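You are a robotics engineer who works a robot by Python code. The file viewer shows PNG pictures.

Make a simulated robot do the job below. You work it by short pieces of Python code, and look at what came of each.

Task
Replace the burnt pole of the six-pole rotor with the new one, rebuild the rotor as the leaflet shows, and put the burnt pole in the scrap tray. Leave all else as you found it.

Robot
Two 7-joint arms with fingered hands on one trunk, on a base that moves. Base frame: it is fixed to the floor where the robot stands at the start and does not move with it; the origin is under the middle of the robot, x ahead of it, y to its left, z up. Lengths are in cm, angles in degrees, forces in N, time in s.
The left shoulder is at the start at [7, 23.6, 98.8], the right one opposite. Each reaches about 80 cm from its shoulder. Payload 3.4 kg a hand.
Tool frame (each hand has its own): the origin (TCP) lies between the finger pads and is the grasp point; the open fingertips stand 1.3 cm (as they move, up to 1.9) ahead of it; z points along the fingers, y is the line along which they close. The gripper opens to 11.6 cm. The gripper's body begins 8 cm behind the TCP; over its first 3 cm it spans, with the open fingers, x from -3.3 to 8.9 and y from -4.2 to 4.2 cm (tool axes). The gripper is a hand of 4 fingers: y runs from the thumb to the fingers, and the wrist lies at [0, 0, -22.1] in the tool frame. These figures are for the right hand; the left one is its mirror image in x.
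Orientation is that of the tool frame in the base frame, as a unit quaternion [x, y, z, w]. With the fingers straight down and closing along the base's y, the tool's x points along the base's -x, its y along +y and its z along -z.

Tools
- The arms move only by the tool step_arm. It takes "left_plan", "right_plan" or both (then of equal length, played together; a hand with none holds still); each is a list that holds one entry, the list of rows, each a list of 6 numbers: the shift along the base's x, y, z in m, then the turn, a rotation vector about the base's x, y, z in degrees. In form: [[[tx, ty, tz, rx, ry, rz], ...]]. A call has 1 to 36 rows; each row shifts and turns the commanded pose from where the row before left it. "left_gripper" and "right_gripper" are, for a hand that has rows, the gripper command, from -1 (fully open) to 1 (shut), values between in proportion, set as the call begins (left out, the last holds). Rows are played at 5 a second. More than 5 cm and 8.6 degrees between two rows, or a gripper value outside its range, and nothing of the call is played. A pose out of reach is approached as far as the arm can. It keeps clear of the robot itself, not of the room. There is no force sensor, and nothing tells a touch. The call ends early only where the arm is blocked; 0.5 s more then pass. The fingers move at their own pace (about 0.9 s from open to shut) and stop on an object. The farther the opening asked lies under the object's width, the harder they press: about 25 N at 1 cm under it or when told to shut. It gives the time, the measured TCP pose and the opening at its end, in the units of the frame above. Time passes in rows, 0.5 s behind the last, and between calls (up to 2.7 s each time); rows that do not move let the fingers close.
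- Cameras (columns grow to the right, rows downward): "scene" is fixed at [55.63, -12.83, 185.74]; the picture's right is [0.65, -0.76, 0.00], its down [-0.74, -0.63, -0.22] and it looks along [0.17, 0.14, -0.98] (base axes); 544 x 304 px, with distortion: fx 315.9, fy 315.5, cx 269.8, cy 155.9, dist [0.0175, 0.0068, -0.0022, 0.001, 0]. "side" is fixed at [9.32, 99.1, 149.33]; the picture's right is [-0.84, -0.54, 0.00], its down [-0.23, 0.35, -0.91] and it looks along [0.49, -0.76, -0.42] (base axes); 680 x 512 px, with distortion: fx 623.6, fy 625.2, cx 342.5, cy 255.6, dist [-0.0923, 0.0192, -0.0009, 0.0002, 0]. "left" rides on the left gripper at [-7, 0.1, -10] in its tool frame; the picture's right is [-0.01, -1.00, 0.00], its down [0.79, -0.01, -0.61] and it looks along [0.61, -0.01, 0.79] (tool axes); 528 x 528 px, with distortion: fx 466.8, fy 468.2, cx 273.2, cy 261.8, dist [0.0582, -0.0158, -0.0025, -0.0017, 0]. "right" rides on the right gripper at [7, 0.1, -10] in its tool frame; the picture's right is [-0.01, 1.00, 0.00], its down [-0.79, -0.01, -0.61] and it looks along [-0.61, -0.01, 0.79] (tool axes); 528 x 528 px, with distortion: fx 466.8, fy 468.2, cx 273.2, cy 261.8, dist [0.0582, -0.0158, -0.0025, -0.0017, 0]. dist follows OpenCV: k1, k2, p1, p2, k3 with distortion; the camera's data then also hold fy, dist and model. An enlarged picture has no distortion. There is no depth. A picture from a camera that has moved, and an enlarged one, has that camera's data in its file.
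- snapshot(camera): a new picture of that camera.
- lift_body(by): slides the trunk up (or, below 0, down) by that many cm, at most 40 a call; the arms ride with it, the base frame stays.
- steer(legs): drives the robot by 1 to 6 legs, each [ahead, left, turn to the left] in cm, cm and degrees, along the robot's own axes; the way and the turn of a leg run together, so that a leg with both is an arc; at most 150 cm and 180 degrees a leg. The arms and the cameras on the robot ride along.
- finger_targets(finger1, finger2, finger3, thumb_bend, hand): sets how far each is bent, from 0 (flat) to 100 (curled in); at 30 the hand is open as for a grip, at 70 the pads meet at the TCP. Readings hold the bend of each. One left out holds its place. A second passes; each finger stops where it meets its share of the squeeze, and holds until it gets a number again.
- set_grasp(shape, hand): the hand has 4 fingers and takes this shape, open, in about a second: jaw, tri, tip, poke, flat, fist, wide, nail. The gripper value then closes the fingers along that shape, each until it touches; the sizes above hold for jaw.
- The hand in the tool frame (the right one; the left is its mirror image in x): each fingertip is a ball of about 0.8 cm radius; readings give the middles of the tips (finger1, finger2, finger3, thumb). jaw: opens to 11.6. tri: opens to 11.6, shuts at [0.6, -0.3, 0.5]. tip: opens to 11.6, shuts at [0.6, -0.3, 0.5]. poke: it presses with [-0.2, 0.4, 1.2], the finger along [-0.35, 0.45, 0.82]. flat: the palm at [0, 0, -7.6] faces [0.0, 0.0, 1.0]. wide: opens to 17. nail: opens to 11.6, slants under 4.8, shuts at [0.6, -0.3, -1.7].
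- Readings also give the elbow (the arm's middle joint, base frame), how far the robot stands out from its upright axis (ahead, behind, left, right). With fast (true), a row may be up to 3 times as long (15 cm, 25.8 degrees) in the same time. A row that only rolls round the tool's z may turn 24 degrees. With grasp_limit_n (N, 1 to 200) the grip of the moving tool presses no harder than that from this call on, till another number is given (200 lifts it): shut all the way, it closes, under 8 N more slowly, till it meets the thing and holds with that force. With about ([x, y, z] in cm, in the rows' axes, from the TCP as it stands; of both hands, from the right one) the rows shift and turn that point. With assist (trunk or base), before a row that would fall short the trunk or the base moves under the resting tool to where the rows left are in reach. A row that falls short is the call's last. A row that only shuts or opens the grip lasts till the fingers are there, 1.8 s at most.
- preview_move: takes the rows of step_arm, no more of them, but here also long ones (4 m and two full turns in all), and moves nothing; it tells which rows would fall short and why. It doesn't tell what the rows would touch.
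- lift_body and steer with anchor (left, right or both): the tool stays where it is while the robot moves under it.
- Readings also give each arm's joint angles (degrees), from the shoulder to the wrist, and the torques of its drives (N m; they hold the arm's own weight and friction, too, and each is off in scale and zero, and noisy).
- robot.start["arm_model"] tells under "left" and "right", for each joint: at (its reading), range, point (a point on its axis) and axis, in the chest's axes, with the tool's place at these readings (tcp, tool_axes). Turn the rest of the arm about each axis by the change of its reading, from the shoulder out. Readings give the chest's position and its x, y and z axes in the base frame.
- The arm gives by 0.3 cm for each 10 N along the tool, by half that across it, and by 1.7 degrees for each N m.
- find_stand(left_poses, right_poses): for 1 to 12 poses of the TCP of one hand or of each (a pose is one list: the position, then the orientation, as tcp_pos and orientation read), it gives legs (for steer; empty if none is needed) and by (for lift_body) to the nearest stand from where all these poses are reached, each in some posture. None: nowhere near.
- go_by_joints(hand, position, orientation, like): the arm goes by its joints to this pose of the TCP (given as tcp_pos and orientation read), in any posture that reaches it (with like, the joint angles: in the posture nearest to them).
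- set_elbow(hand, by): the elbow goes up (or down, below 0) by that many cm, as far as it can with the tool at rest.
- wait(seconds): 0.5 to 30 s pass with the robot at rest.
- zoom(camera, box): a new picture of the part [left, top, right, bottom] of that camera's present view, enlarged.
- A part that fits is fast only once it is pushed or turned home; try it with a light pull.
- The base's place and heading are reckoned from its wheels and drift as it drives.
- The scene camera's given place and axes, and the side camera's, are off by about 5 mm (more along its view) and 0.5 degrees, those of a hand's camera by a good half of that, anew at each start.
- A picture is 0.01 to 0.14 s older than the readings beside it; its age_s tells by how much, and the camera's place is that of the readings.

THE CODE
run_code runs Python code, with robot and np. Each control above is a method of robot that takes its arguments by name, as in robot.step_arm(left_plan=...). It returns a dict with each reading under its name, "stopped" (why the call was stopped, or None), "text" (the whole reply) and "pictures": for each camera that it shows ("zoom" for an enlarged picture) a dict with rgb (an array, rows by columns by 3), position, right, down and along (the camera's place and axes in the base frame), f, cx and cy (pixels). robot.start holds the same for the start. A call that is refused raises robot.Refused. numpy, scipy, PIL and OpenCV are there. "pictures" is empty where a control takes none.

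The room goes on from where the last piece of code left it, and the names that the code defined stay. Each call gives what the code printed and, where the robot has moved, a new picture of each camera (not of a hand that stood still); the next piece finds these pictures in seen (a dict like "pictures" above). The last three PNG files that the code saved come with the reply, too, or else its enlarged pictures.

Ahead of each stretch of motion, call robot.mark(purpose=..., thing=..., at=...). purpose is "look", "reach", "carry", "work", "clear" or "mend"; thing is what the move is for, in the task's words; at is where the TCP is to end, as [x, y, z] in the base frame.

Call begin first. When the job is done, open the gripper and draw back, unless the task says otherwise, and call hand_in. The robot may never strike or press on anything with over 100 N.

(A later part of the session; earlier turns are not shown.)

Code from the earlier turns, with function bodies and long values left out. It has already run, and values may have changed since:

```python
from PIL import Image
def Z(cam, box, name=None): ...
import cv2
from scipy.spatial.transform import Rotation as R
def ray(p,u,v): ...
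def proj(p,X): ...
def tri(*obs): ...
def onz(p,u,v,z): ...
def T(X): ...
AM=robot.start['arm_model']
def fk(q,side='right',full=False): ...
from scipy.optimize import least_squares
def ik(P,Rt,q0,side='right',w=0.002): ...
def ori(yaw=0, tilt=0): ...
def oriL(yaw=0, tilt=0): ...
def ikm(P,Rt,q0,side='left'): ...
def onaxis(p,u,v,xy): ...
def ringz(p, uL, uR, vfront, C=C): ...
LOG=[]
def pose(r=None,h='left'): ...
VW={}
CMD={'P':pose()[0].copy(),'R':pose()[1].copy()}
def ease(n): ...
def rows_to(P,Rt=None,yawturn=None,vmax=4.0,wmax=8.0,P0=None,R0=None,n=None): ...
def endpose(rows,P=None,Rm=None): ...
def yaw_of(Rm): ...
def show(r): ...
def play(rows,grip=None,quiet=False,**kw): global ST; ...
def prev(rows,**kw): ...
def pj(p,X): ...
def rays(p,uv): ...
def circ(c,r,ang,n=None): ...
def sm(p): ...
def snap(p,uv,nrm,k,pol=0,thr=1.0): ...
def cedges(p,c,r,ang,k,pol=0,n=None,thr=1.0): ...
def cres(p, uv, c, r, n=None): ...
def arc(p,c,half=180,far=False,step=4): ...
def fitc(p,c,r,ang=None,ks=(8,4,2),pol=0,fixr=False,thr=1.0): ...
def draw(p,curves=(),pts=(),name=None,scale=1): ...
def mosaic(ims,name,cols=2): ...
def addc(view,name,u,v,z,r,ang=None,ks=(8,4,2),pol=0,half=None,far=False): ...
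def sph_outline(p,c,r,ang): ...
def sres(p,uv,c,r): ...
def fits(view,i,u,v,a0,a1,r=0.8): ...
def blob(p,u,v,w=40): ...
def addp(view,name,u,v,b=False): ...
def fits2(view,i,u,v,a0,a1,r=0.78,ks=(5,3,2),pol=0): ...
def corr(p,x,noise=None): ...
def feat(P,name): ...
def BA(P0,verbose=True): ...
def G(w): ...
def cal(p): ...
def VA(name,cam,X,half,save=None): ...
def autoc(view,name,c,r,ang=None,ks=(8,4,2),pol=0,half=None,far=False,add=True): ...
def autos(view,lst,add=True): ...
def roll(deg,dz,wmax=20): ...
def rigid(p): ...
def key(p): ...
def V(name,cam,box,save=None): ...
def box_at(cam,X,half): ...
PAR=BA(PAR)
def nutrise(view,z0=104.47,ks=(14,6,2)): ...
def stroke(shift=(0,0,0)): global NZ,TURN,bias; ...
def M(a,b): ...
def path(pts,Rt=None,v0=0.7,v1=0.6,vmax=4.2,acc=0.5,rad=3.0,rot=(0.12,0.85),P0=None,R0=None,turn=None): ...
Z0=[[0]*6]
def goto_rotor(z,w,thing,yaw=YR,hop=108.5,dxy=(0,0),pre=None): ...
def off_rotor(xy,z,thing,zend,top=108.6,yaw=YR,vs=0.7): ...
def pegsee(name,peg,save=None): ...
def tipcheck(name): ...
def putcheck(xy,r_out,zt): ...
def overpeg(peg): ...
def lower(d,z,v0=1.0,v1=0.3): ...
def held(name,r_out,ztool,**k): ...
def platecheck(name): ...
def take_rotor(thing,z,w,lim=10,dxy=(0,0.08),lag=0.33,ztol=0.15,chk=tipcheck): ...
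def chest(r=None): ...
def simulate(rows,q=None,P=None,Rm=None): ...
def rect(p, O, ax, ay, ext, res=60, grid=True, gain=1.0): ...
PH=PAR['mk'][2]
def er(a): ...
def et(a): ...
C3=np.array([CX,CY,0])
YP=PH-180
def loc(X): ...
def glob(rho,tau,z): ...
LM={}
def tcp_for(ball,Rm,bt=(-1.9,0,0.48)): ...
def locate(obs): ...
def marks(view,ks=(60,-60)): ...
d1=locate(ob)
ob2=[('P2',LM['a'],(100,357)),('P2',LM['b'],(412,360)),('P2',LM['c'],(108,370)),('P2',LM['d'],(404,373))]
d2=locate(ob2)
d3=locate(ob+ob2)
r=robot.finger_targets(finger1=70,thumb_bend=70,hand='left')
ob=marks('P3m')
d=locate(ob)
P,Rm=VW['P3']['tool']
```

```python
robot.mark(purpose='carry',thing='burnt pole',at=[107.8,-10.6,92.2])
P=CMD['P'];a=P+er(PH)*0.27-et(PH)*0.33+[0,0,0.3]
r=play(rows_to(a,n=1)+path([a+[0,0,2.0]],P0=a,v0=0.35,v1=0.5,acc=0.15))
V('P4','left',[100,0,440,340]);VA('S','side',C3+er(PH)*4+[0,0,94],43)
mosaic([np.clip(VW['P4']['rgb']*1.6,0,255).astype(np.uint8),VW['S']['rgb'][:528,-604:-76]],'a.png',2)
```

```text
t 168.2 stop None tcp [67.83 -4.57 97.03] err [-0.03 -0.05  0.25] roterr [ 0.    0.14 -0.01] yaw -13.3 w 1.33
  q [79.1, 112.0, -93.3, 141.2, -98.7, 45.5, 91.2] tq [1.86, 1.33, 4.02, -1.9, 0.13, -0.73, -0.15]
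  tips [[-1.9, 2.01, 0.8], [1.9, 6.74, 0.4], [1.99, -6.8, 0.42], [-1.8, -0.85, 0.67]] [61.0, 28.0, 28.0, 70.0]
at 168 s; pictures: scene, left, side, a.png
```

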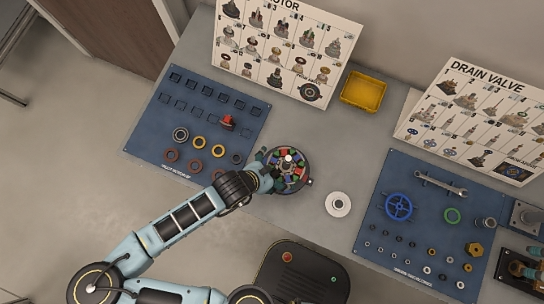

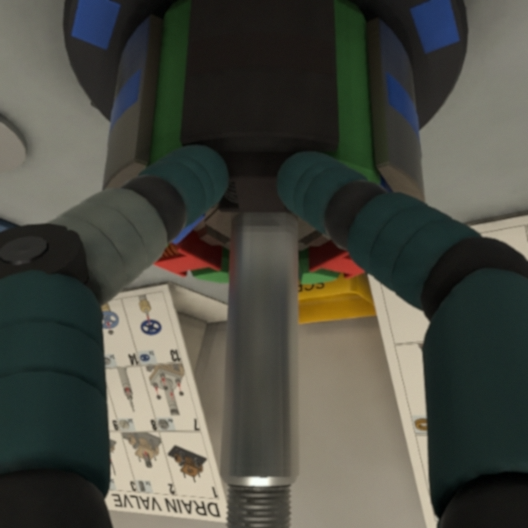

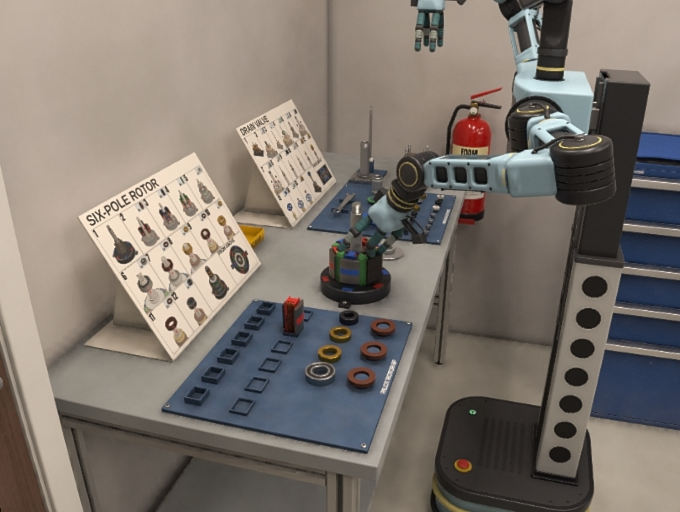

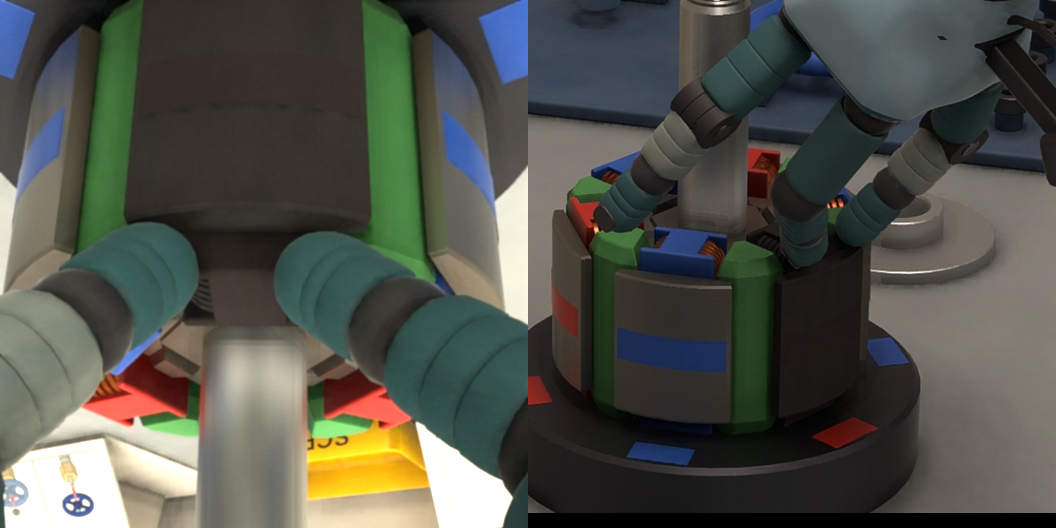

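```python
V('P4m','left',[40,0,490,450]);V('P4a','left',[160,0,370,210])
Image.fromarray(np.clip(cv2.resize(VW['P4a']['rgb'],None,fx=2,fy=2)*1.8,0,255).astype(np.uint8)).save('a.png')
d=locate(marks('P4m'));p4=cal(VW['P4a']);p4['position']=p4['position']+d
print({n:(pj(p4,X)[0]*2).round(0) for n,X in LM.items()})
P,Rm=VW['P4']['tool'];print([loc(P+d+Rm@t) for t in VW['P4']['tips'][[0,3]]])
VA('S','side',C3+er(PH)*4+[0,0,92],43,'b.png');
```

```text
offset [-0.059  0.024  0.031] res [ 0.  -0.6 -0.   0.6]
{'a': array([115., 714.]), 'b': array([908., 720.]), 'c': array([134., 760.]), 'd': array([893., 768.]), 'wa': array([116., 790.]), 'wb': array([905., 798.]), 'ba': array([385., 919.]), 'bb': array([636., 920.]), 'ia': array([ 405., 1066.]), 'ib': array([ 632., 1069.])}
[array([ 5.7 ,  1.55, 95.32]), array([ 5.77, -1.31, 95.43])]
at 168 s; pictures: a.png, b.png
```

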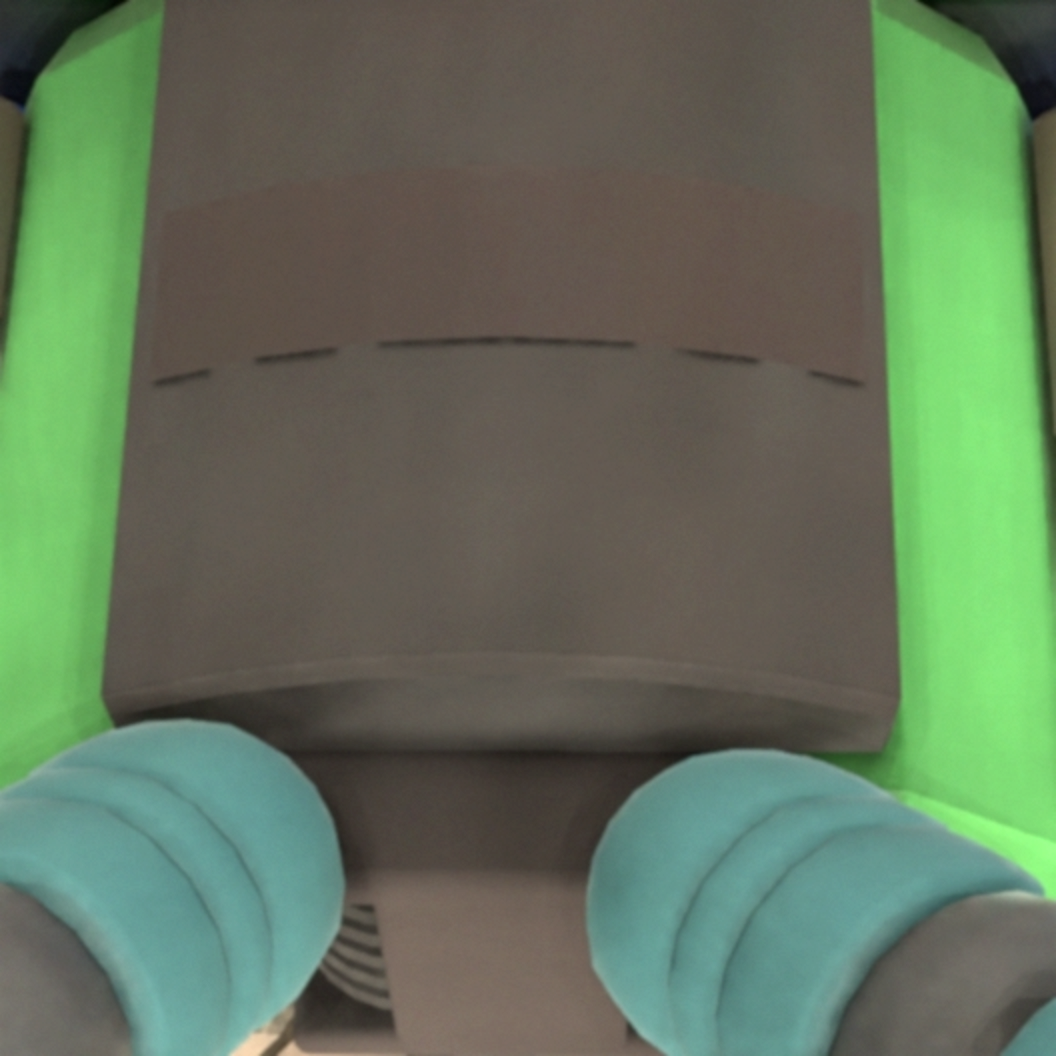

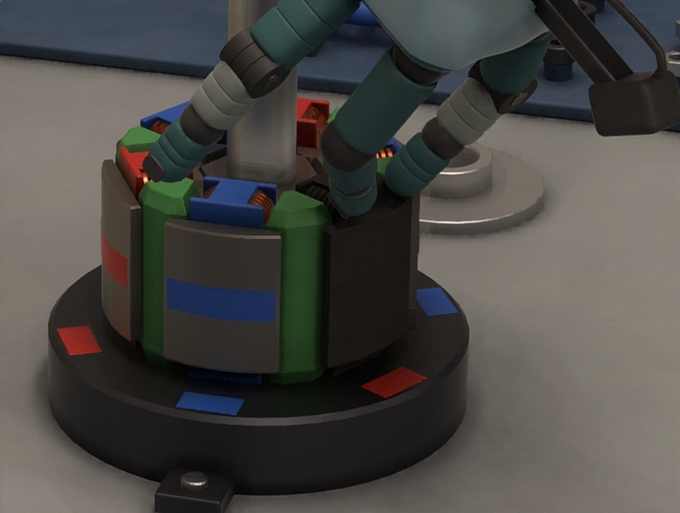

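```python
RP=oriL(YP,24);BT=(1.9,0,0.46)
robot.mark(purpose='mend',thing='burnt pole',at=list(tcp_for(glob(5.6,0,93.5),RP,BT)))
pre=tcp_for(glob(6.1,0,96.6),RP,BT)
rows=path([pre],Rt=RP,v0=0.8,v1=0.8,rot=(0,1))
for o in simulate(rows): print(*o)
r=play(rows)
r=robot.set_grasp(shape='jaw',hand='left');ST=r;show(r)
V('P5m','left',[40,0,490,450],'a.png');P,Rm=VW['P5m']['tool'];print(loc(P),loc(CMD['P']),loc(P+Rm@BT))
```

```text
[67.1 -4.4 96.7] [ 79. 112. -93. 141. -99.  47.  91.] 0.0 [ 26.   3. 122.] 20.1
[66.1 -4.3 96.5] [ 79. 112. -92. 141. -98.  50.  91.] 0.0 [ 26.   3. 122.] 20.3
[65.  -4.2 96.4] [ 78. 112. -91. 142. -97.  54.  92.] 0.0 [ 26.   3. 122.] 20.3
[64.3 -4.2 96.2] [ 78. 113. -90. 142. -97.  55.  91.] 0.0 [ 26.   2. 122.] 20.8
t 169.7 stop None tcp [64.14 -4.04 96.47] err [-0.17  0.12  0.22] roterr [-0.25 -0.02  0.09] yaw -13.2 w 0.55
  q [77.6, 114.4, -89.7, 142.9, -95.6, 55.3, 90.0] tq [0.99, 1.31, 3.71, -2.06, 0.14, -0.42, -0.11]
  tips [[-1.93, 1.28, 0.86], [1.9, 6.74, 0.4], [1.99, -6.8, 0.42], [-1.76, -0.81, 0.55]] [66.0, 28.0, 28.0, 70.0]
t 170.6 stop None tcp [64.13 -4.05 96.48] err [-0.18  0.11  0.23] roterr [-0.22  0.21  0.08] yaw -13.2 w 11.54
  q [77.6, 114.5, -89.7, 142.9, -95.5, 55.4, 90.0] tq [1.58, 2.12, 3.52, -1.55, 0.06, -0.5, -0.19]
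  tips [[-1.89, 6.29, 0.61], [1.95, 6.57, 0.5], [1.95, -6.65, 0.52], [-1.86, -6.28, 0.68]] [32.0, 30.0, 30.0, 30.0]
[ 8.190e+00 -1.000e-02  9.648e+01] [ 8.02  0.   96.25] [ 6.260e+00 -1.000e-02  9.683e+01]
at 171 s; pictures: scene, left, side, a.png
```

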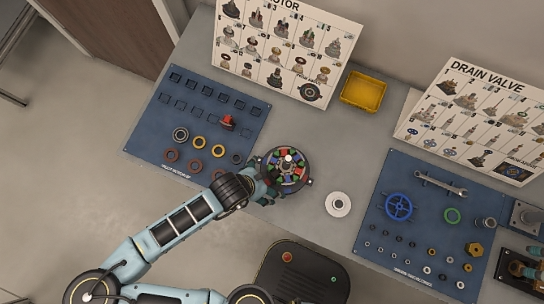

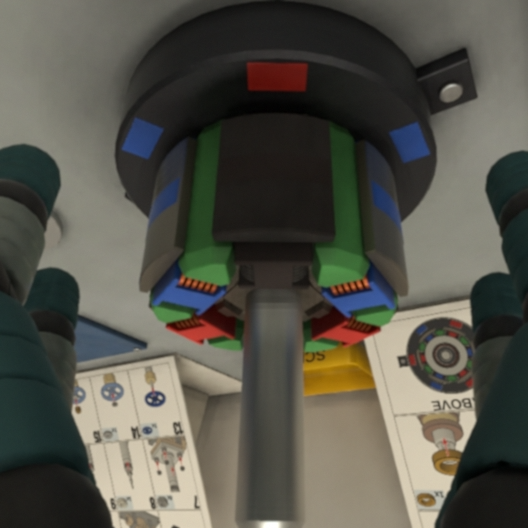

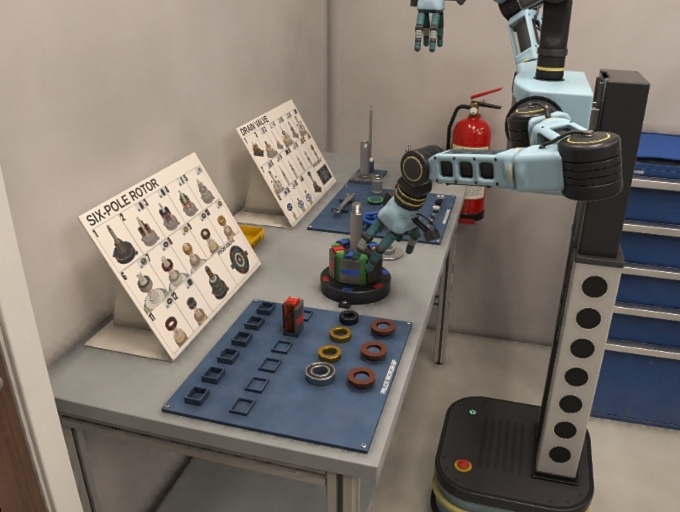

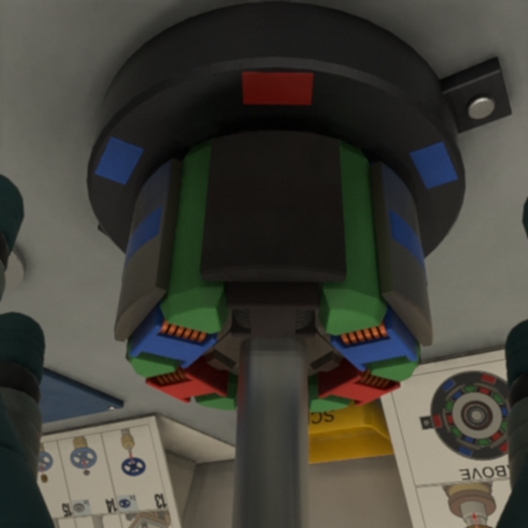

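```python
def locate_now(tag,extra=True):
    V(tag+'m','left',[20,0,508,488]);d=locate(marks(tag+'m',(60,0,-60)));P,Rm=VW[tag+'m']['tool']
    print('far tips',[loc(P+d+Rm@t) for t in VW[tag+'m']['tips'][[1,2]]],'mid',loc(P+d+Rm@BT),'cmd',loc(CMD['P']+CMD['R']@BT));return d
tcp=tcp_for(glob(5.57,0.05,93.1),RP,BT)
r=play(Z0+path([tcp+er(PH)*0.25+[0,0,0.9],tcp],v0=0.7,v1=0.35,acc=0.3,rad=0.5),grip=G(5.0),grasp_limit_n=25)
d=locate_now('P6');V('P6a','left',[140,190,410,460]);p6=cal(VW['P6a']);p6['position']=p6['position']+d
VA('S','side',C3+er(PH)*5.3+[0,0,94],43,'b.png')
print({n:(pj(p6,X)[0]*2).round(0) for n,X in LM.items()})
Image.fromarray(np.clip(cv2.resize(VW['P6a']['rgb'],None,fx=2,fy=2)*1.8,0,255).astype(np.uint8)).save('a.png')
```

```text
t 173.6 stop None tcp [64.64 -4.29 93.1 ] err [-0.17  0.04  0.35] roterr [-0.22  0.21  0.08] yaw -13.2 w 5.0
  q [73.9, 110.3, -94.2, 140.6, -102.9, 49.6, 93.5] tq [1.49, 1.56, 3.58, -1.24, -0.02, -0.59, -0.13]
  tips [[-1.94, 3.29, 0.43], [1.85, 3.35, 0.37], [1.92, -3.29, 0.46], [-1.8, -3.23, 0.52]] [53.0, 53.0, 53.0, 53.0]
offset [-1.383  0.369  1.591] res [ 0.7  2.1 -0.2 -2.3 -0.5  0.6]
far tips [array([ 7.15,  3.32, 95.04]), array([ 7.12, -3.32, 94.92])] mid [ 7.110e+00 -3.000e-02  9.494e+01] cmd [5.57e+00 5.00e-02 9.31e+01]
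{'a': array([286., 427.]), 'b': array([776., 432.]), 'c': array([295., 449.]), 'd': array([767., 456.]), 'wa': array([282., 467.]), 'wb': array([775., 474.]), 'ba': array([450., 550.]), 'bb': array([607., 551.]), 'ia': array([454., 618.]), 'ib': array([601., 621.])}
at 174 s; pictures: scene, left, side, b.png, a.png
```

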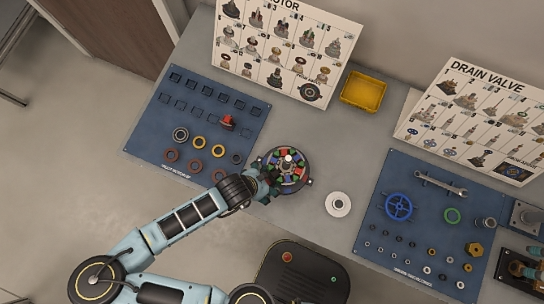

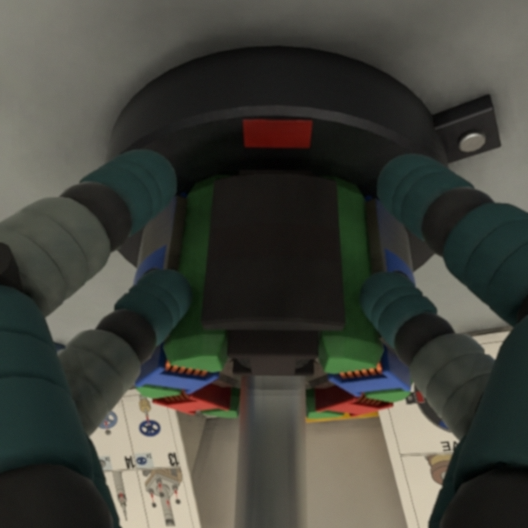

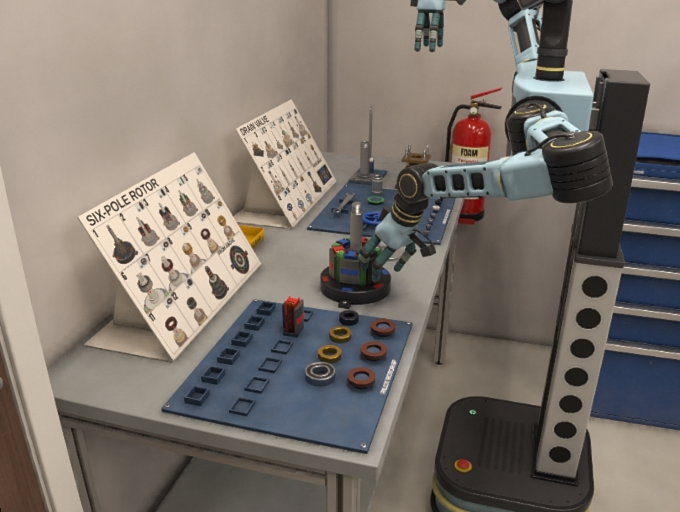

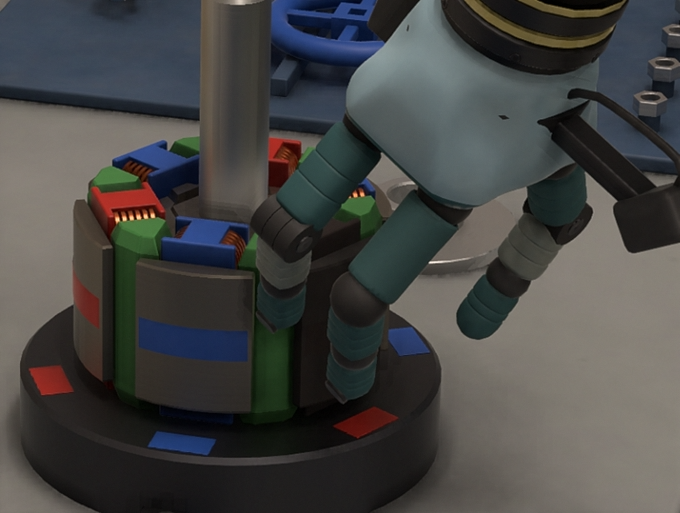

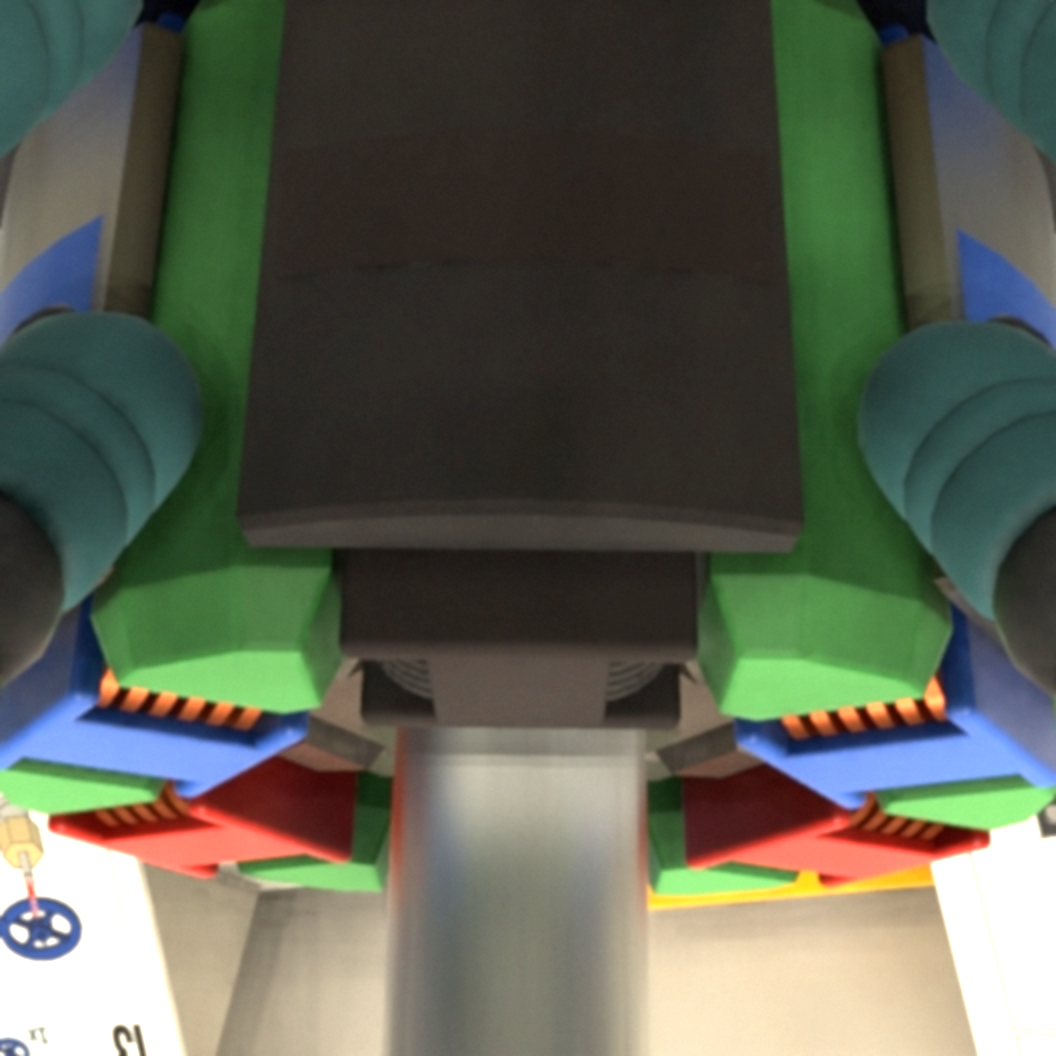

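```python
ob=[('P6a',LM['a'],(119-.25,260.5-.25)),('P6a',LM['b'],(401.5-.25,263-.25))]
P,Rm=VW['P6a']['tool']
for o in (ob,ob+marks('P6m',(0,))):
    d=locate(o);print('mid',loc(P+d+Rm@BT))
print('reading',loc(P+Rm@BT))
```

```text
offset [0.145 0.09  0.132] res [ 0.  -0.4 -0.   0.4]
mid [ 5.56 -0.11 93.48]
offset [0.027 0.108 0.171] res [ 1.8  0.1 -0.7  0.9 -2.4 -1.9]
mid [ 5.68 -0.1  93.52]
reading [5.680e+00 1.000e-02 9.335e+01]
at 174 s; pictures: none, as the robot has not moved
```

```python
robot.mark(purpose='carry',thing='burnt pole',at=[104.5,-11.2,90.5])
r=play(Z0,grip=1,grasp_limit_n=25)
V('P7','left',[140,150,410,420])
r=play(rows_to(CMD['P']+er(PH)*0.05-et(PH)*0.08+[0,0,0.9],n=3))
V('P8','left',[140,150,410,420]);VA('S','side',C3+er(PH)*4+[0,0,92],43)
b=lambda v:np.clip(VW[v]['rgb']*1.6,0,255).astype(np.uint8)
mosaic([b('P7'),b('P8'),VW['S']['rgb'][:528,-604:-76]],'a.png',2)
```

```text
t 178.8 stop None tcp [64.48 -4.19 92.92] err [-0.33  0.14  0.17] roterr [ 0.06 -0.05  0.27] yaw -13.0 w 0.86
  q [73.7, 110.6, -94.5, 140.8, -103.5, 49.2, 93.7] tq [3.79, -0.02, 5.32, -0.26, 0.04, -2.05, -0.2]
  tips [[-1.82, 0.66, 0.43], [1.9, 2.01, 0.32], [1.77, -2.04, 0.33], [-1.79, -0.38, 0.36]] [71.0, 63.0, 63.0, 72.0]
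t 180.1 stop None tcp [64.42 -4.04 93.44] err [-0.36  0.2  -0.21] roterr [ 0.    0.77 -0.12] yaw -13.4 w 0.83
  q [76.7, 110.7, -95.4, 140.9, -102.4, 51.9, 93.0] tq [8.39, 0.6, 9.68, -0.17, -0.25, -3.4, -0.11]
  tips [[-1.82, 0.66, 0.43], [1.85, 2.1, 0.37], [1.88, -1.84, 0.27], [-1.79, -0.38, 0.36]] [71.0, 61.0, 63.0, 72.0]
at 180 s; pictures: scene, left, side, a.png
```

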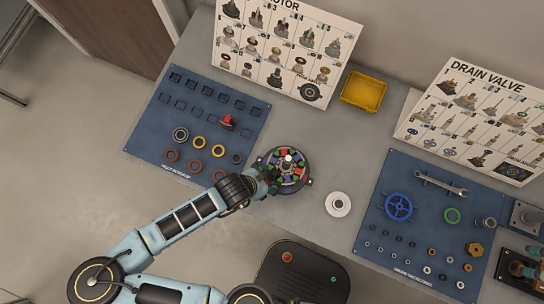

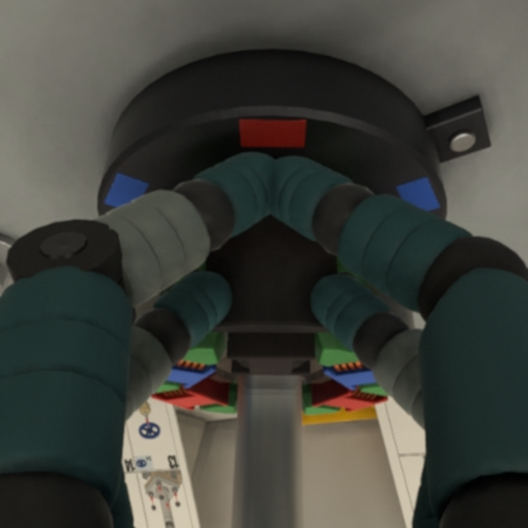

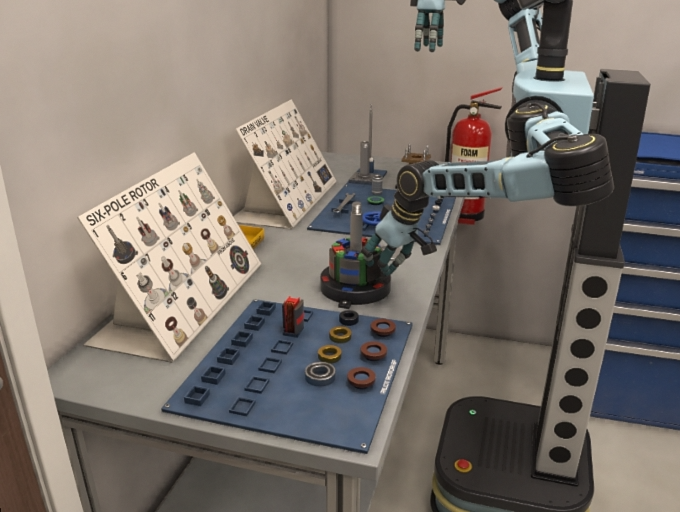

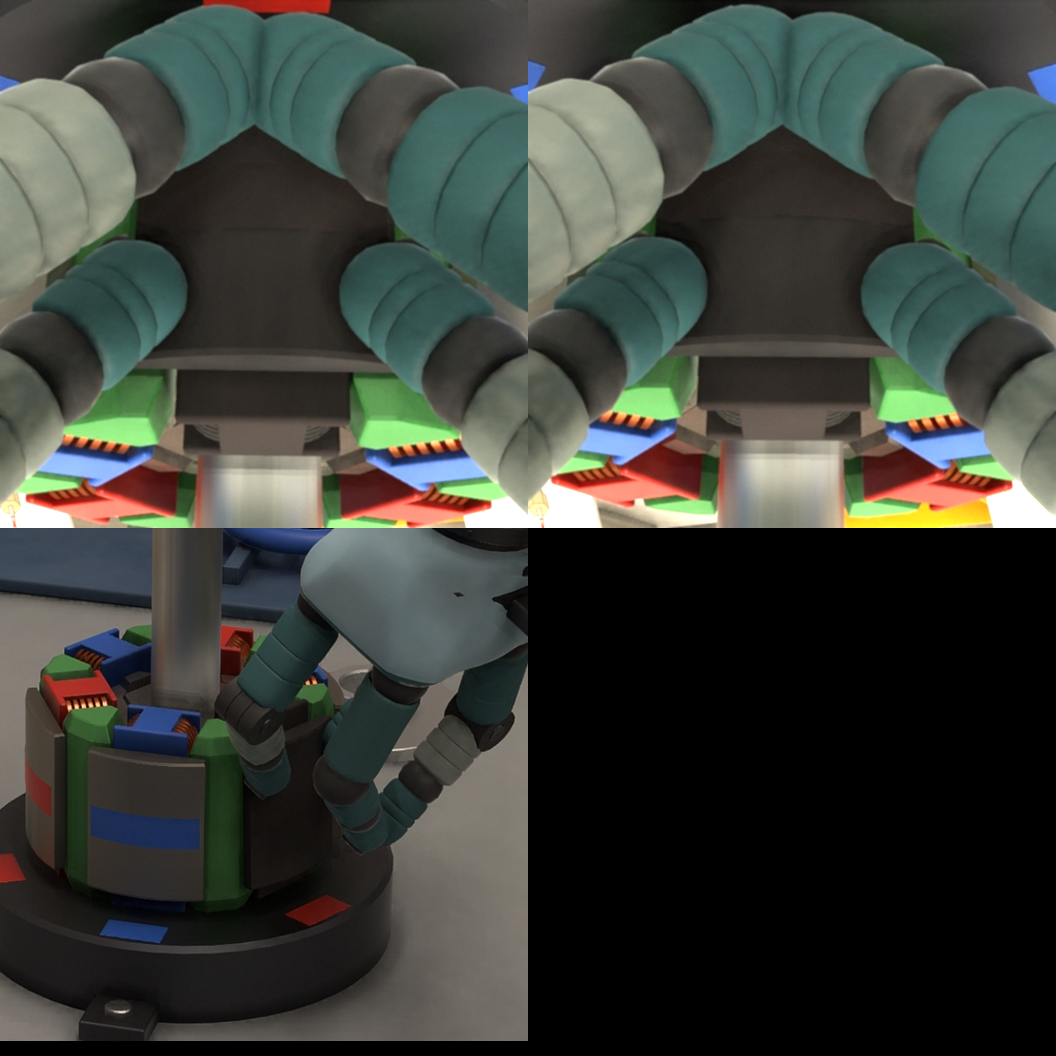

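```python
def jac(q,pt_tool):
    m=AM['left'];Rm=np.eye(3);t=np.zeros(3);ax=[];pts=[]
    for i in range(7):
        a=np.array(m['axis'][i]);p=np.array(m['point'][i]);ax.append(Rm@a);pts.append(Rm@p+t)
        Ri=R.from_rotvec(a*np.radians(q[i]-m['at'][i])).as_matrix();t=t+Rm@(p-Ri@p);Rm=Rm@Ri
    P,Rt=fk(q,'left');X=P+Rt@np.array(pt_tool);cR=chest()[1]
    return np.array([cR@np.cross(a,X-p)/100 for a,p in zip(ax,pts)])
def force(tq,tq0,q,pt=BT):
    J=jac(q,pt);F=np.linalg.lstsq(J,np.array(tq)-tq0,rcond=None)[0]
    return np.array([F@er(PH),F@et(PH),F[2]]).round(1),(np.array(tq)-tq0-J@F).round(1)
tq0=np.array([1.65,1.45,3.8,-1.5,0.05,-0.62,-0.14])
for n,k in (('closed',-2),('pulled',-1)):
    L=LOG[k][1];print(n,'force of hand on pole (out, tang, up)',*force(L['left_joint torques'],tq0,L['left_joint angles']))
print('first try',*force([1.64,-1.97,2.62,1.51,1.04,-1.12,-0.01],np.array([1.65,1.18,3.5,-1.66,-0.02,-0.68,-0.12]),[77.8,109.9,-96.9,140.2,-104.1,42.4,93.7],(-1.9,0,0.9)))
VA('S','side',C3+er(PH)*4+[0,0,91],43,'b.png');VA('C','scene',C3+er(PH)*2+[0,0,95],26,'c.png');V('P8a','left',[190,300,360,470],'a.png');
```

```text
closed force of hand on pole (out, tang, up) [-5.2  1.3  3.1] [ 0.2  0.1 -0.2  0.1 -0.2 -0.  -0. ]
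pulled force of hand on pole (out, tang, up) [-5.5 -0.5 17. ] [ 0.4  0.  -0.4  0.  -0.1  0.1  0. ]
first try [-4.9  6.6 -1.9] [ 0.2 -0.2 -0.  -0.  -0.   0.5 -0. ]
at 183 s; pictures: b.png, c.png, a.png
```

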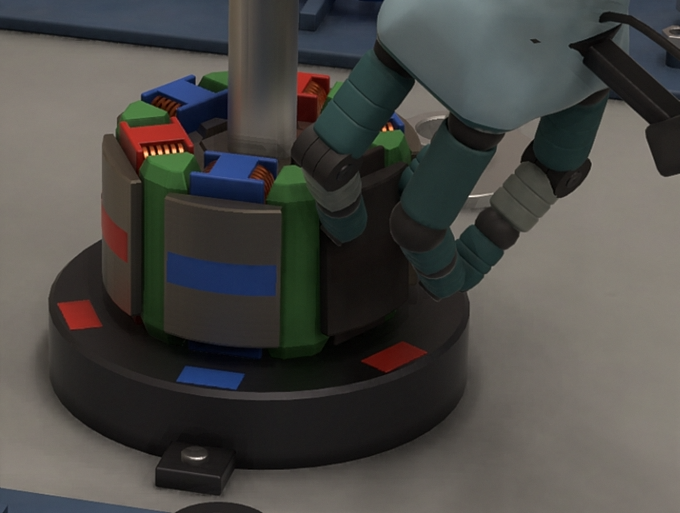

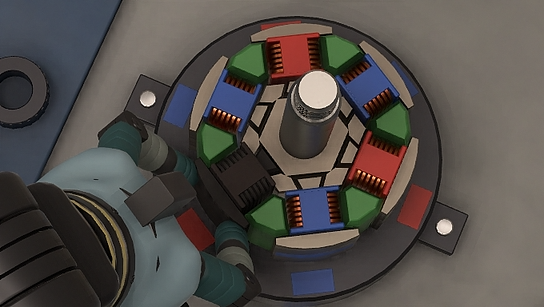

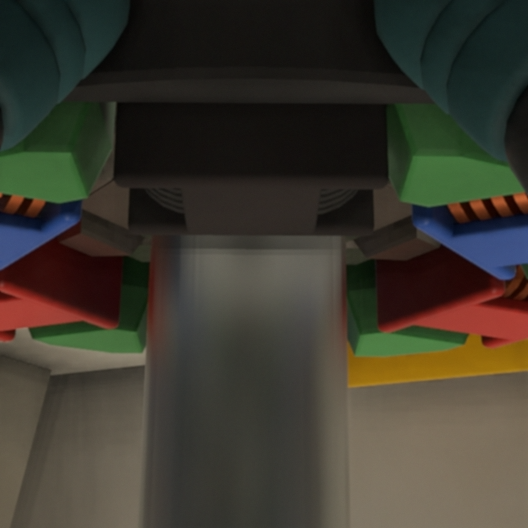

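```python
RQ=oriL(YP,60);BN=(-1.9,0,0.93)
tcp=tcp_for(glob(5.6,0,90.6),RQ,BN);pre=tcp+er(PH)*1.3+[0,0,0.1]
rows=path([pre],Rt=RQ,v0=0.8,v1=0.6,rot=(0,1));print(len(rows))
tail=rows_to(tcp,P0=pre,n=1)+rows_to(tcp+[0,0,8],P0=tcp,n=3)
for o in simulate(rows+tail): print(*o)
prev(rows+tail);
```

```text
5
[65.  -4.3 93.4] [  76.  114. -100.  142. -105.   41.   91.] 0.01 [ 25.   2. 122.] 20.2
[65.1 -4.3 93.3] [  76.  118. -104.  142. -105.   30.   85.] 0.01 [ 24.   1. 123.] 21.7
[65.2 -4.4 93.2] [  75.  120. -109.  141. -101.   19.   77.] 0.02 [ 23.   1. 123.] 23.0
[65.4 -4.4 93. ] [  82.  123. -119.  139.  -86.   13.   55.] 0.07 [ 22.  -0. 121.] 24.4
[65.5 -4.5 92.8] [ 101.  133. -136.  136.  -72.   19.   31.] 0.04 [ 19.  -4. 115.] 25.9
[66.8 -4.8 92.7] [ 100.  128. -136.  135.  -75.   15.   36.] 0.01 [ 20.  -2. 116.] 24.8
[66.8 -4.8 95.1] [  97.  129. -130.  139.  -77.   17.   41.] 0.01 [ 20.  -3. 117.] 24.5
[66.8 -4.8 98.3] [  95.  132. -121.  142.  -77.   21.   47.] 0.01 [ 19.  -4. 118.] 25.2
[ 66.8  -4.8 100.7] [  95.  133. -116.  144.  -76.   25.   50.] 0.17 [ 19.  -4. 118.] 25.5
every row is in reach
left fingertips at the last pose, as now bent (base frame): [[66.1, -5.2, 99.1], [67.6, -7.1, 102.4], [68.4, -3.3, 102.4], [66.2, -4.3, 99.2]]
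at 185 s; pictures: scene, side
```

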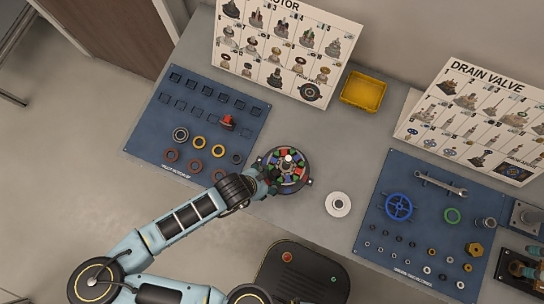

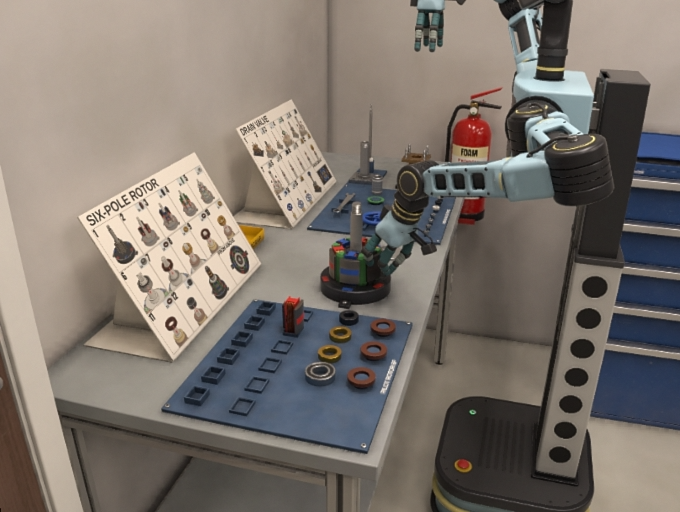

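```python
robot.mark(purpose='mend',thing='burnt pole',at=list(tcp))
r=play(Z0+path([pre],Rt=RQ,v0=0.5,v1=0.5,vmax=0.6,rot=(0,1),P0=CMD['P']),grip=-1)
r=robot.finger_targets(finger1=52,thumb_bend=52,finger2=30,finger3=30,hand='left');ST=r;show(r);print(r['left_elbow'])
```

```text
t 187.5 stop None tcp [65.4  -4.44 93.07] err [-0.14  0.01  0.26] roterr [-0.21 -0.12  0.31] yaw -13.0 w 11.56
  q [96.6, 131.8, -133.0, 135.9, -63.7, 16.9, 24.3] tq [-0.87, -1.66, 3.12, 0.71, 0.19, -0.44, -0.18]
  tips [[-1.87, 6.61, 0.42], [1.91, 6.57, 0.47], [1.92, -6.51, 0.46], [-1.89, -6.59, 0.49]] [30.0, 30.0, 30.0, 30.0]
t 189.0 stop None tcp [65.38 -4.43 93.11] err [-0.16  0.02  0.3 ] roterr [-0.12 -0.13  0.37] yaw -12.9 w 6.26
  q [96.5, 131.9, -132.9, 136.0, -63.8, 16.9, 24.4] tq [-1.13, -1.21, 3.35, 0.65, 0.27, -0.5, -0.14]
  tips [[-1.91, 4.23, 0.67], [1.91, 6.57, 0.47], [1.92, -6.51, 0.46], [-1.9, -3.41, 0.54]] [46.0, 30.0, 30.0, 52.0]
[19.14, -4.52, 117.02]
at 189 s; pictures: scene, left, side
```

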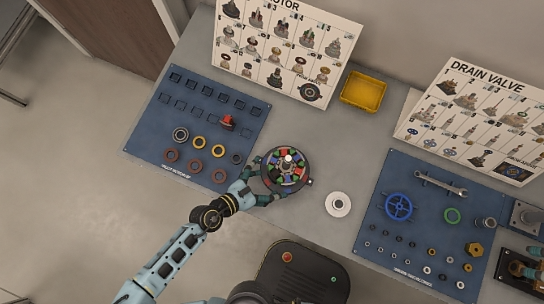

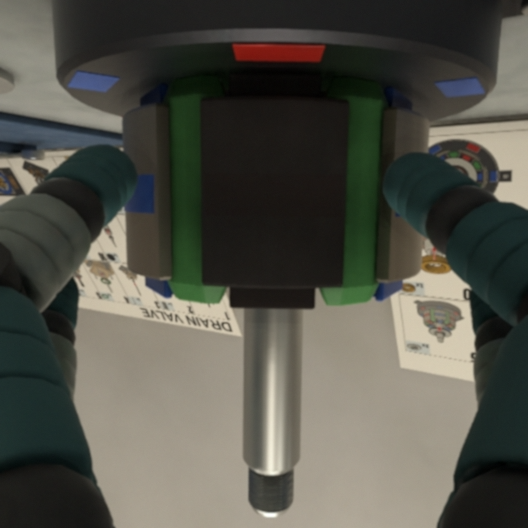

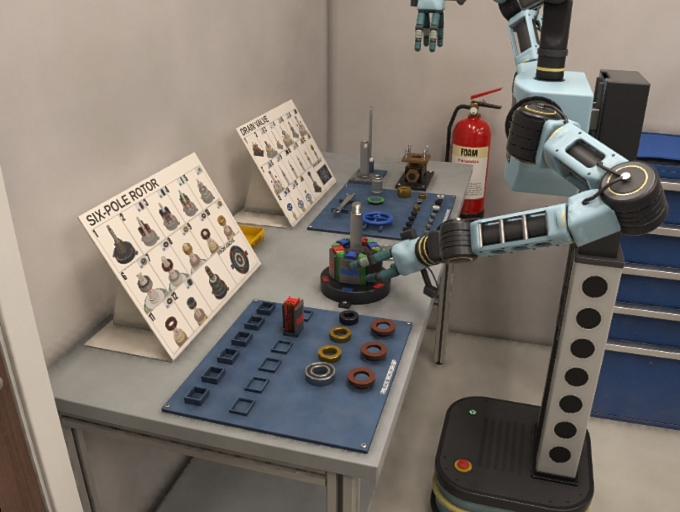

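```python
BN=(-1.9,0,0.5)
tcp=tcp_for(glob(5.9,0,90.6),RQ,BN)-np.array([-0.14,0.02,0.25])
r=play(Z0*2+path([tcp],v0=0.5,v1=0.3,acc=0.2))
tq0=np.array(r['left_joint torques'])
V('Q1m','left',[20,0,508,488]);d=locate(marks('Q1m',(60,0,-60)));P,Rm=VW['Q1m']['tool']
print('tips',[loc(P+d+Rm@t) for t in VW['Q1m']['tips']],'reading',loc(P+Rm@BN))
V('Q1','left',[110,30,440,360],'a.png');VA('S','side',C3+er(PH)*6+[0,0,92],43,'b.png');p=cal(VW['Q1']);print({n:pj(p,X)[0].round(0) for n,X in LM.items()})
```

```text
t 190.7 stop None tcp [66.96 -4.74 92.43] err [-0.05  0.05  0.18] roterr [-0.16 -0.13  0.21] yaw -13.1 w 5.39
  q [95.7, 125.7, -133.9, 134.9, -64.9, 11.6, 27.6] tq [-0.96, -1.03, 3.2, 0.47, 0.15, -0.58, -0.14]
  tips [[-1.97, 3.46, 0.44], [1.91, 6.57, 0.47], [1.92, -6.51, 0.46], [-1.9, -3.41, 0.54]] [52.0, 30.0, 30.0, 52.0]
offset [ 0.031 -0.017  0.045] res [ 0.1  0.5 -0.1 -0.3  0.  -0.1]
tips [array([ 5.8 ,  3.45, 90.63]), array([ 3.87,  6.54, 93.92]), array([ 3.94, -6.54, 93.89]), array([ 5.75, -3.42, 90.56])] reading [ 5.800e+00 -2.000e-02  9.055e+01]
{'a': array([138., 467.]), 'b': array([392., 470.]), 'c': array([144., 465.]), 'd': array([386., 468.]), 'wa': array([139., 470.]), 'wb': array([389., 474.]), 'ba': array([226., 506.]), 'bb': array([303., 507.]), 'ia': array([229., 477.]), 'ib': array([299., 478.])}
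at 191 s; pictures: scene, left, side, a.png, b.png
```

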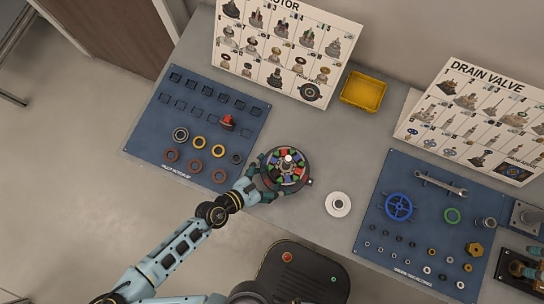

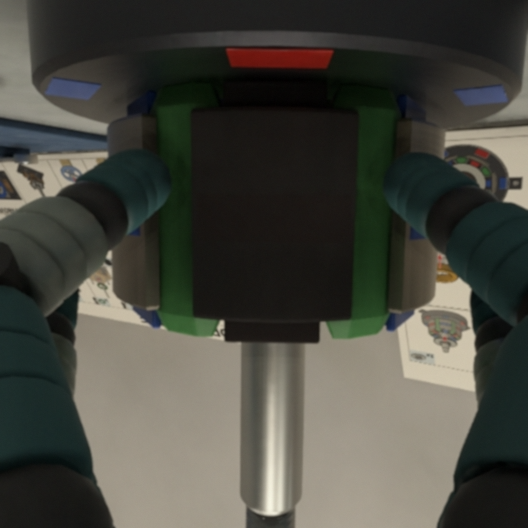

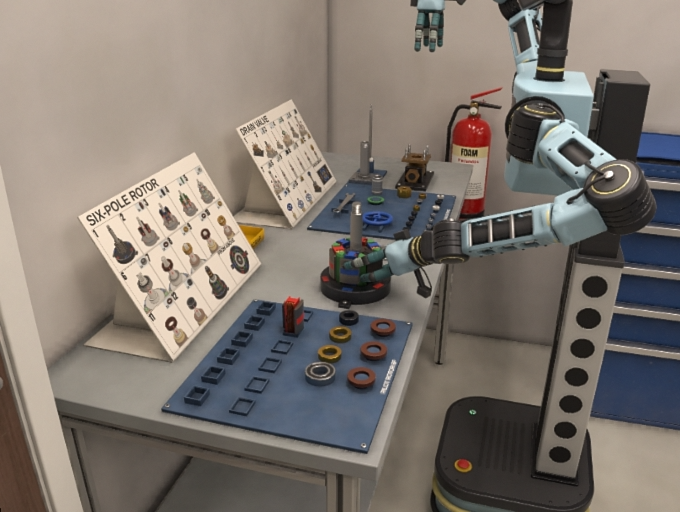

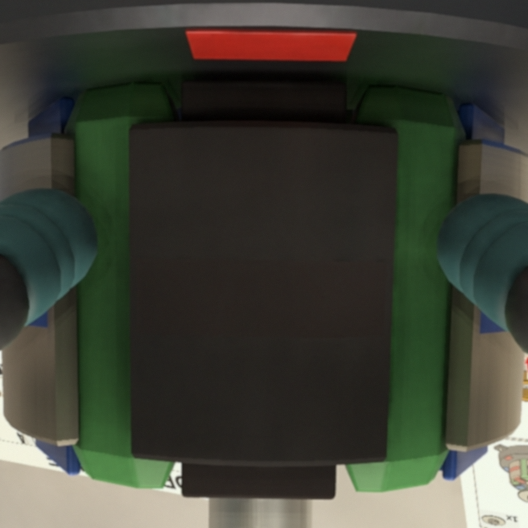

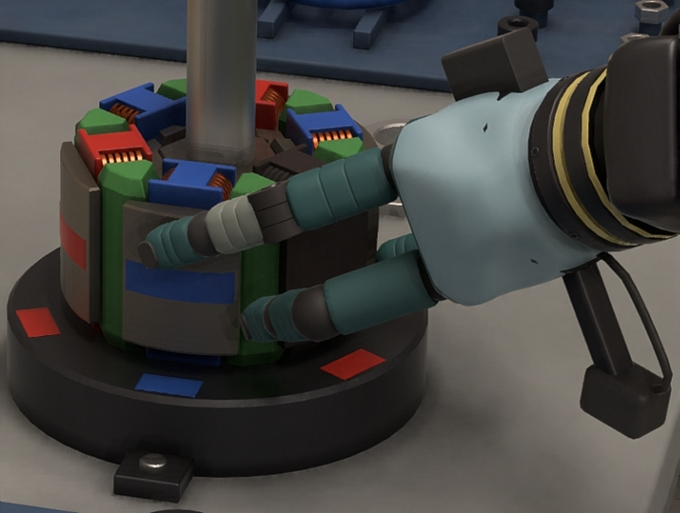

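```python
r=robot.finger_targets(finger1=65,thumb_bend=65,hand='left');ST=r;show(r)
print(force(r['left_joint torques'],tq0,r['left_joint angles'],BN))
V('Q2','left',[110,30,440,360],'a.png');P,Rm=VW['Q2']['tool'];print('tips',[loc(P+Rm@t) for t in VW['Q2']['tips']])
```

```text
t 191.9 stop None tcp [66.68 -4.28 92.37] err [-0.33  0.51  0.12] roterr [0.15 0.09 0.63] yaw -12.7 w 2.42
  q [95.0, 126.0, -133.2, 134.9, -65.1, 11.6, 27.8] tq [0.16, -4.67, 1.99, 6.41, 0.64, 0.76, -0.06]
  tips [[-1.91, 2.54, 0.78], [1.91, 6.57, 0.47], [1.92, -6.51, 0.46], [-1.92, -1.28, 0.5]] [57.0, 30.0, 30.0, 66.0]
(array([-9. ,  9.2,  0.8]), array([-0.1, -0.1,  0.1, -0. , -0.1,  0.1, -0.1]))
tips [array([ 5.9 ,  2.01, 90.42]), array([ 4.22,  6.03, 93.86]), array([ 4.36, -7.05, 93.87]), array([ 6.18, -1.81, 90.56])]
at 192 s; pictures: scene, left, side, a.png
```

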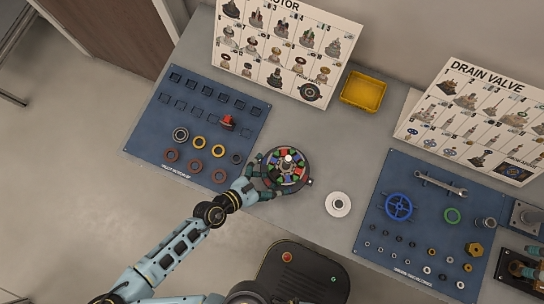

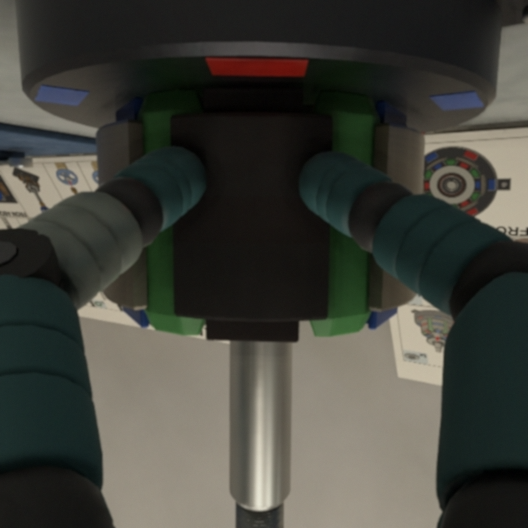

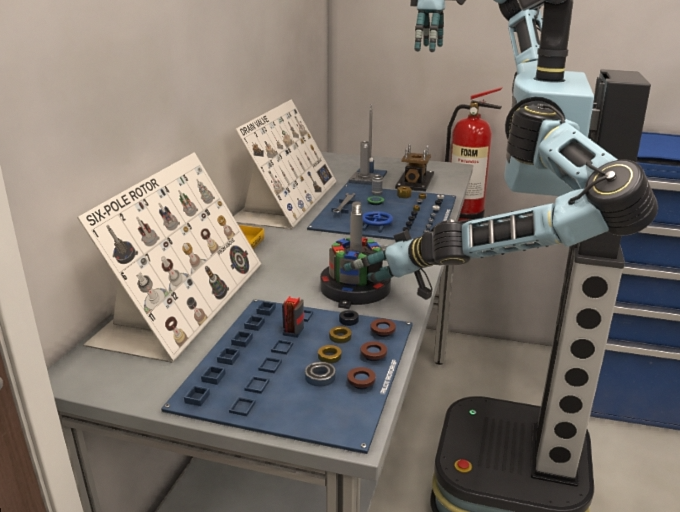

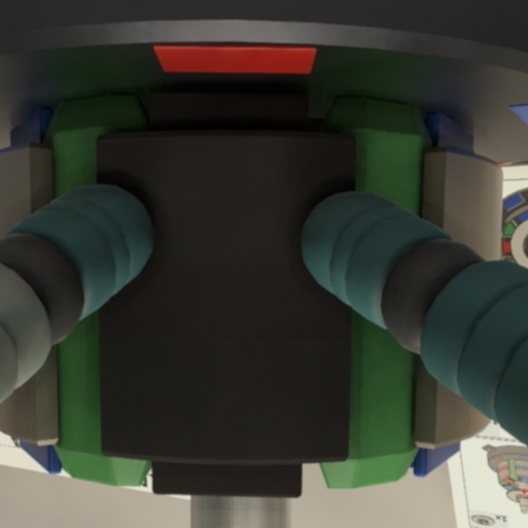

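```python
def st(tag=None,pt=None):
    print('  force',force(ST['left_joint torques'],tq0,ST['left_joint angles'],BN if pt is None else pt)[0])
    if tag: V(tag,'left',[100,30,430,360]);P,Rm=VW[tag]['tool'];print('  tips',[loc(P+Rm@t) for t in VW[tag]['tips']])
robot.mark(purpose='carry',thing='burnt pole',at=[106.5,-11,90])
r=play(rows_to(CMD['P']-et(PH)*0.5,n=2));st('Q3')
r=play(rows_to(CMD['P']+[0,0,0.9],n=3));st('Q4')
mosaic([b('Q3'),b('Q4')],'a.png',2)
```

```text
t 193.0 stop None tcp [66.8  -4.48 92.49] err [-0.33 -0.18  0.24] roterr [-0.14  0.23 -0.21] yaw -13.5 w 2.76
  q [96.1, 125.8, -133.6, 134.1, -64.3, 12.9, 27.2] tq [3.47, -1.45, 5.72, 1.36, 0.57, -1.91, -0.15]
  tips [[-1.92, 2.2, 0.66], [1.91, 6.57, 0.47], [1.92, -6.51, 0.46], [-1.91, -2.06, 0.58]] [60.0, 30.0, 30.0, 63.0]
  force [-7.7 -4.   3.8]
  tips [array([ 5.85,  1.93, 90.46]), array([ 4.11,  6.29, 93.85]), array([ 4.09, -6.79, 93.82]), array([ 5.91, -2.33, 90.49])]
t 194.2 stop None tcp [66.69 -3.99 93.11] err [-0.44  0.31 -0.04] roterr [ 0.18  0.45 -0.04] yaw -13.3 w 2.44
  q [93.7, 125.8, -130.4, 135.2, -64.7, 12.9, 28.9] tq [3.48, -2.71, 5.74, 5.17, 1.06, -1.36, 0.04]
  tips [[-1.85, 2.82, 0.64], [1.91, 6.57, 0.47], [1.92, -6.51, 0.46], [-1.97, -1.19, 0.34]] [56.0, 30.0, 30.0, 66.0]
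  force [-6.3  2.6  9.9]
  tips [array([ 6.07,  2.13, 91.21]), array([ 4.29,  5.89, 94.57]), array([ 4.29, -7.19, 94.59]), array([ 6.32, -1.88, 91.37])]
at 194 s; pictures: scene, left, side, a.png
```

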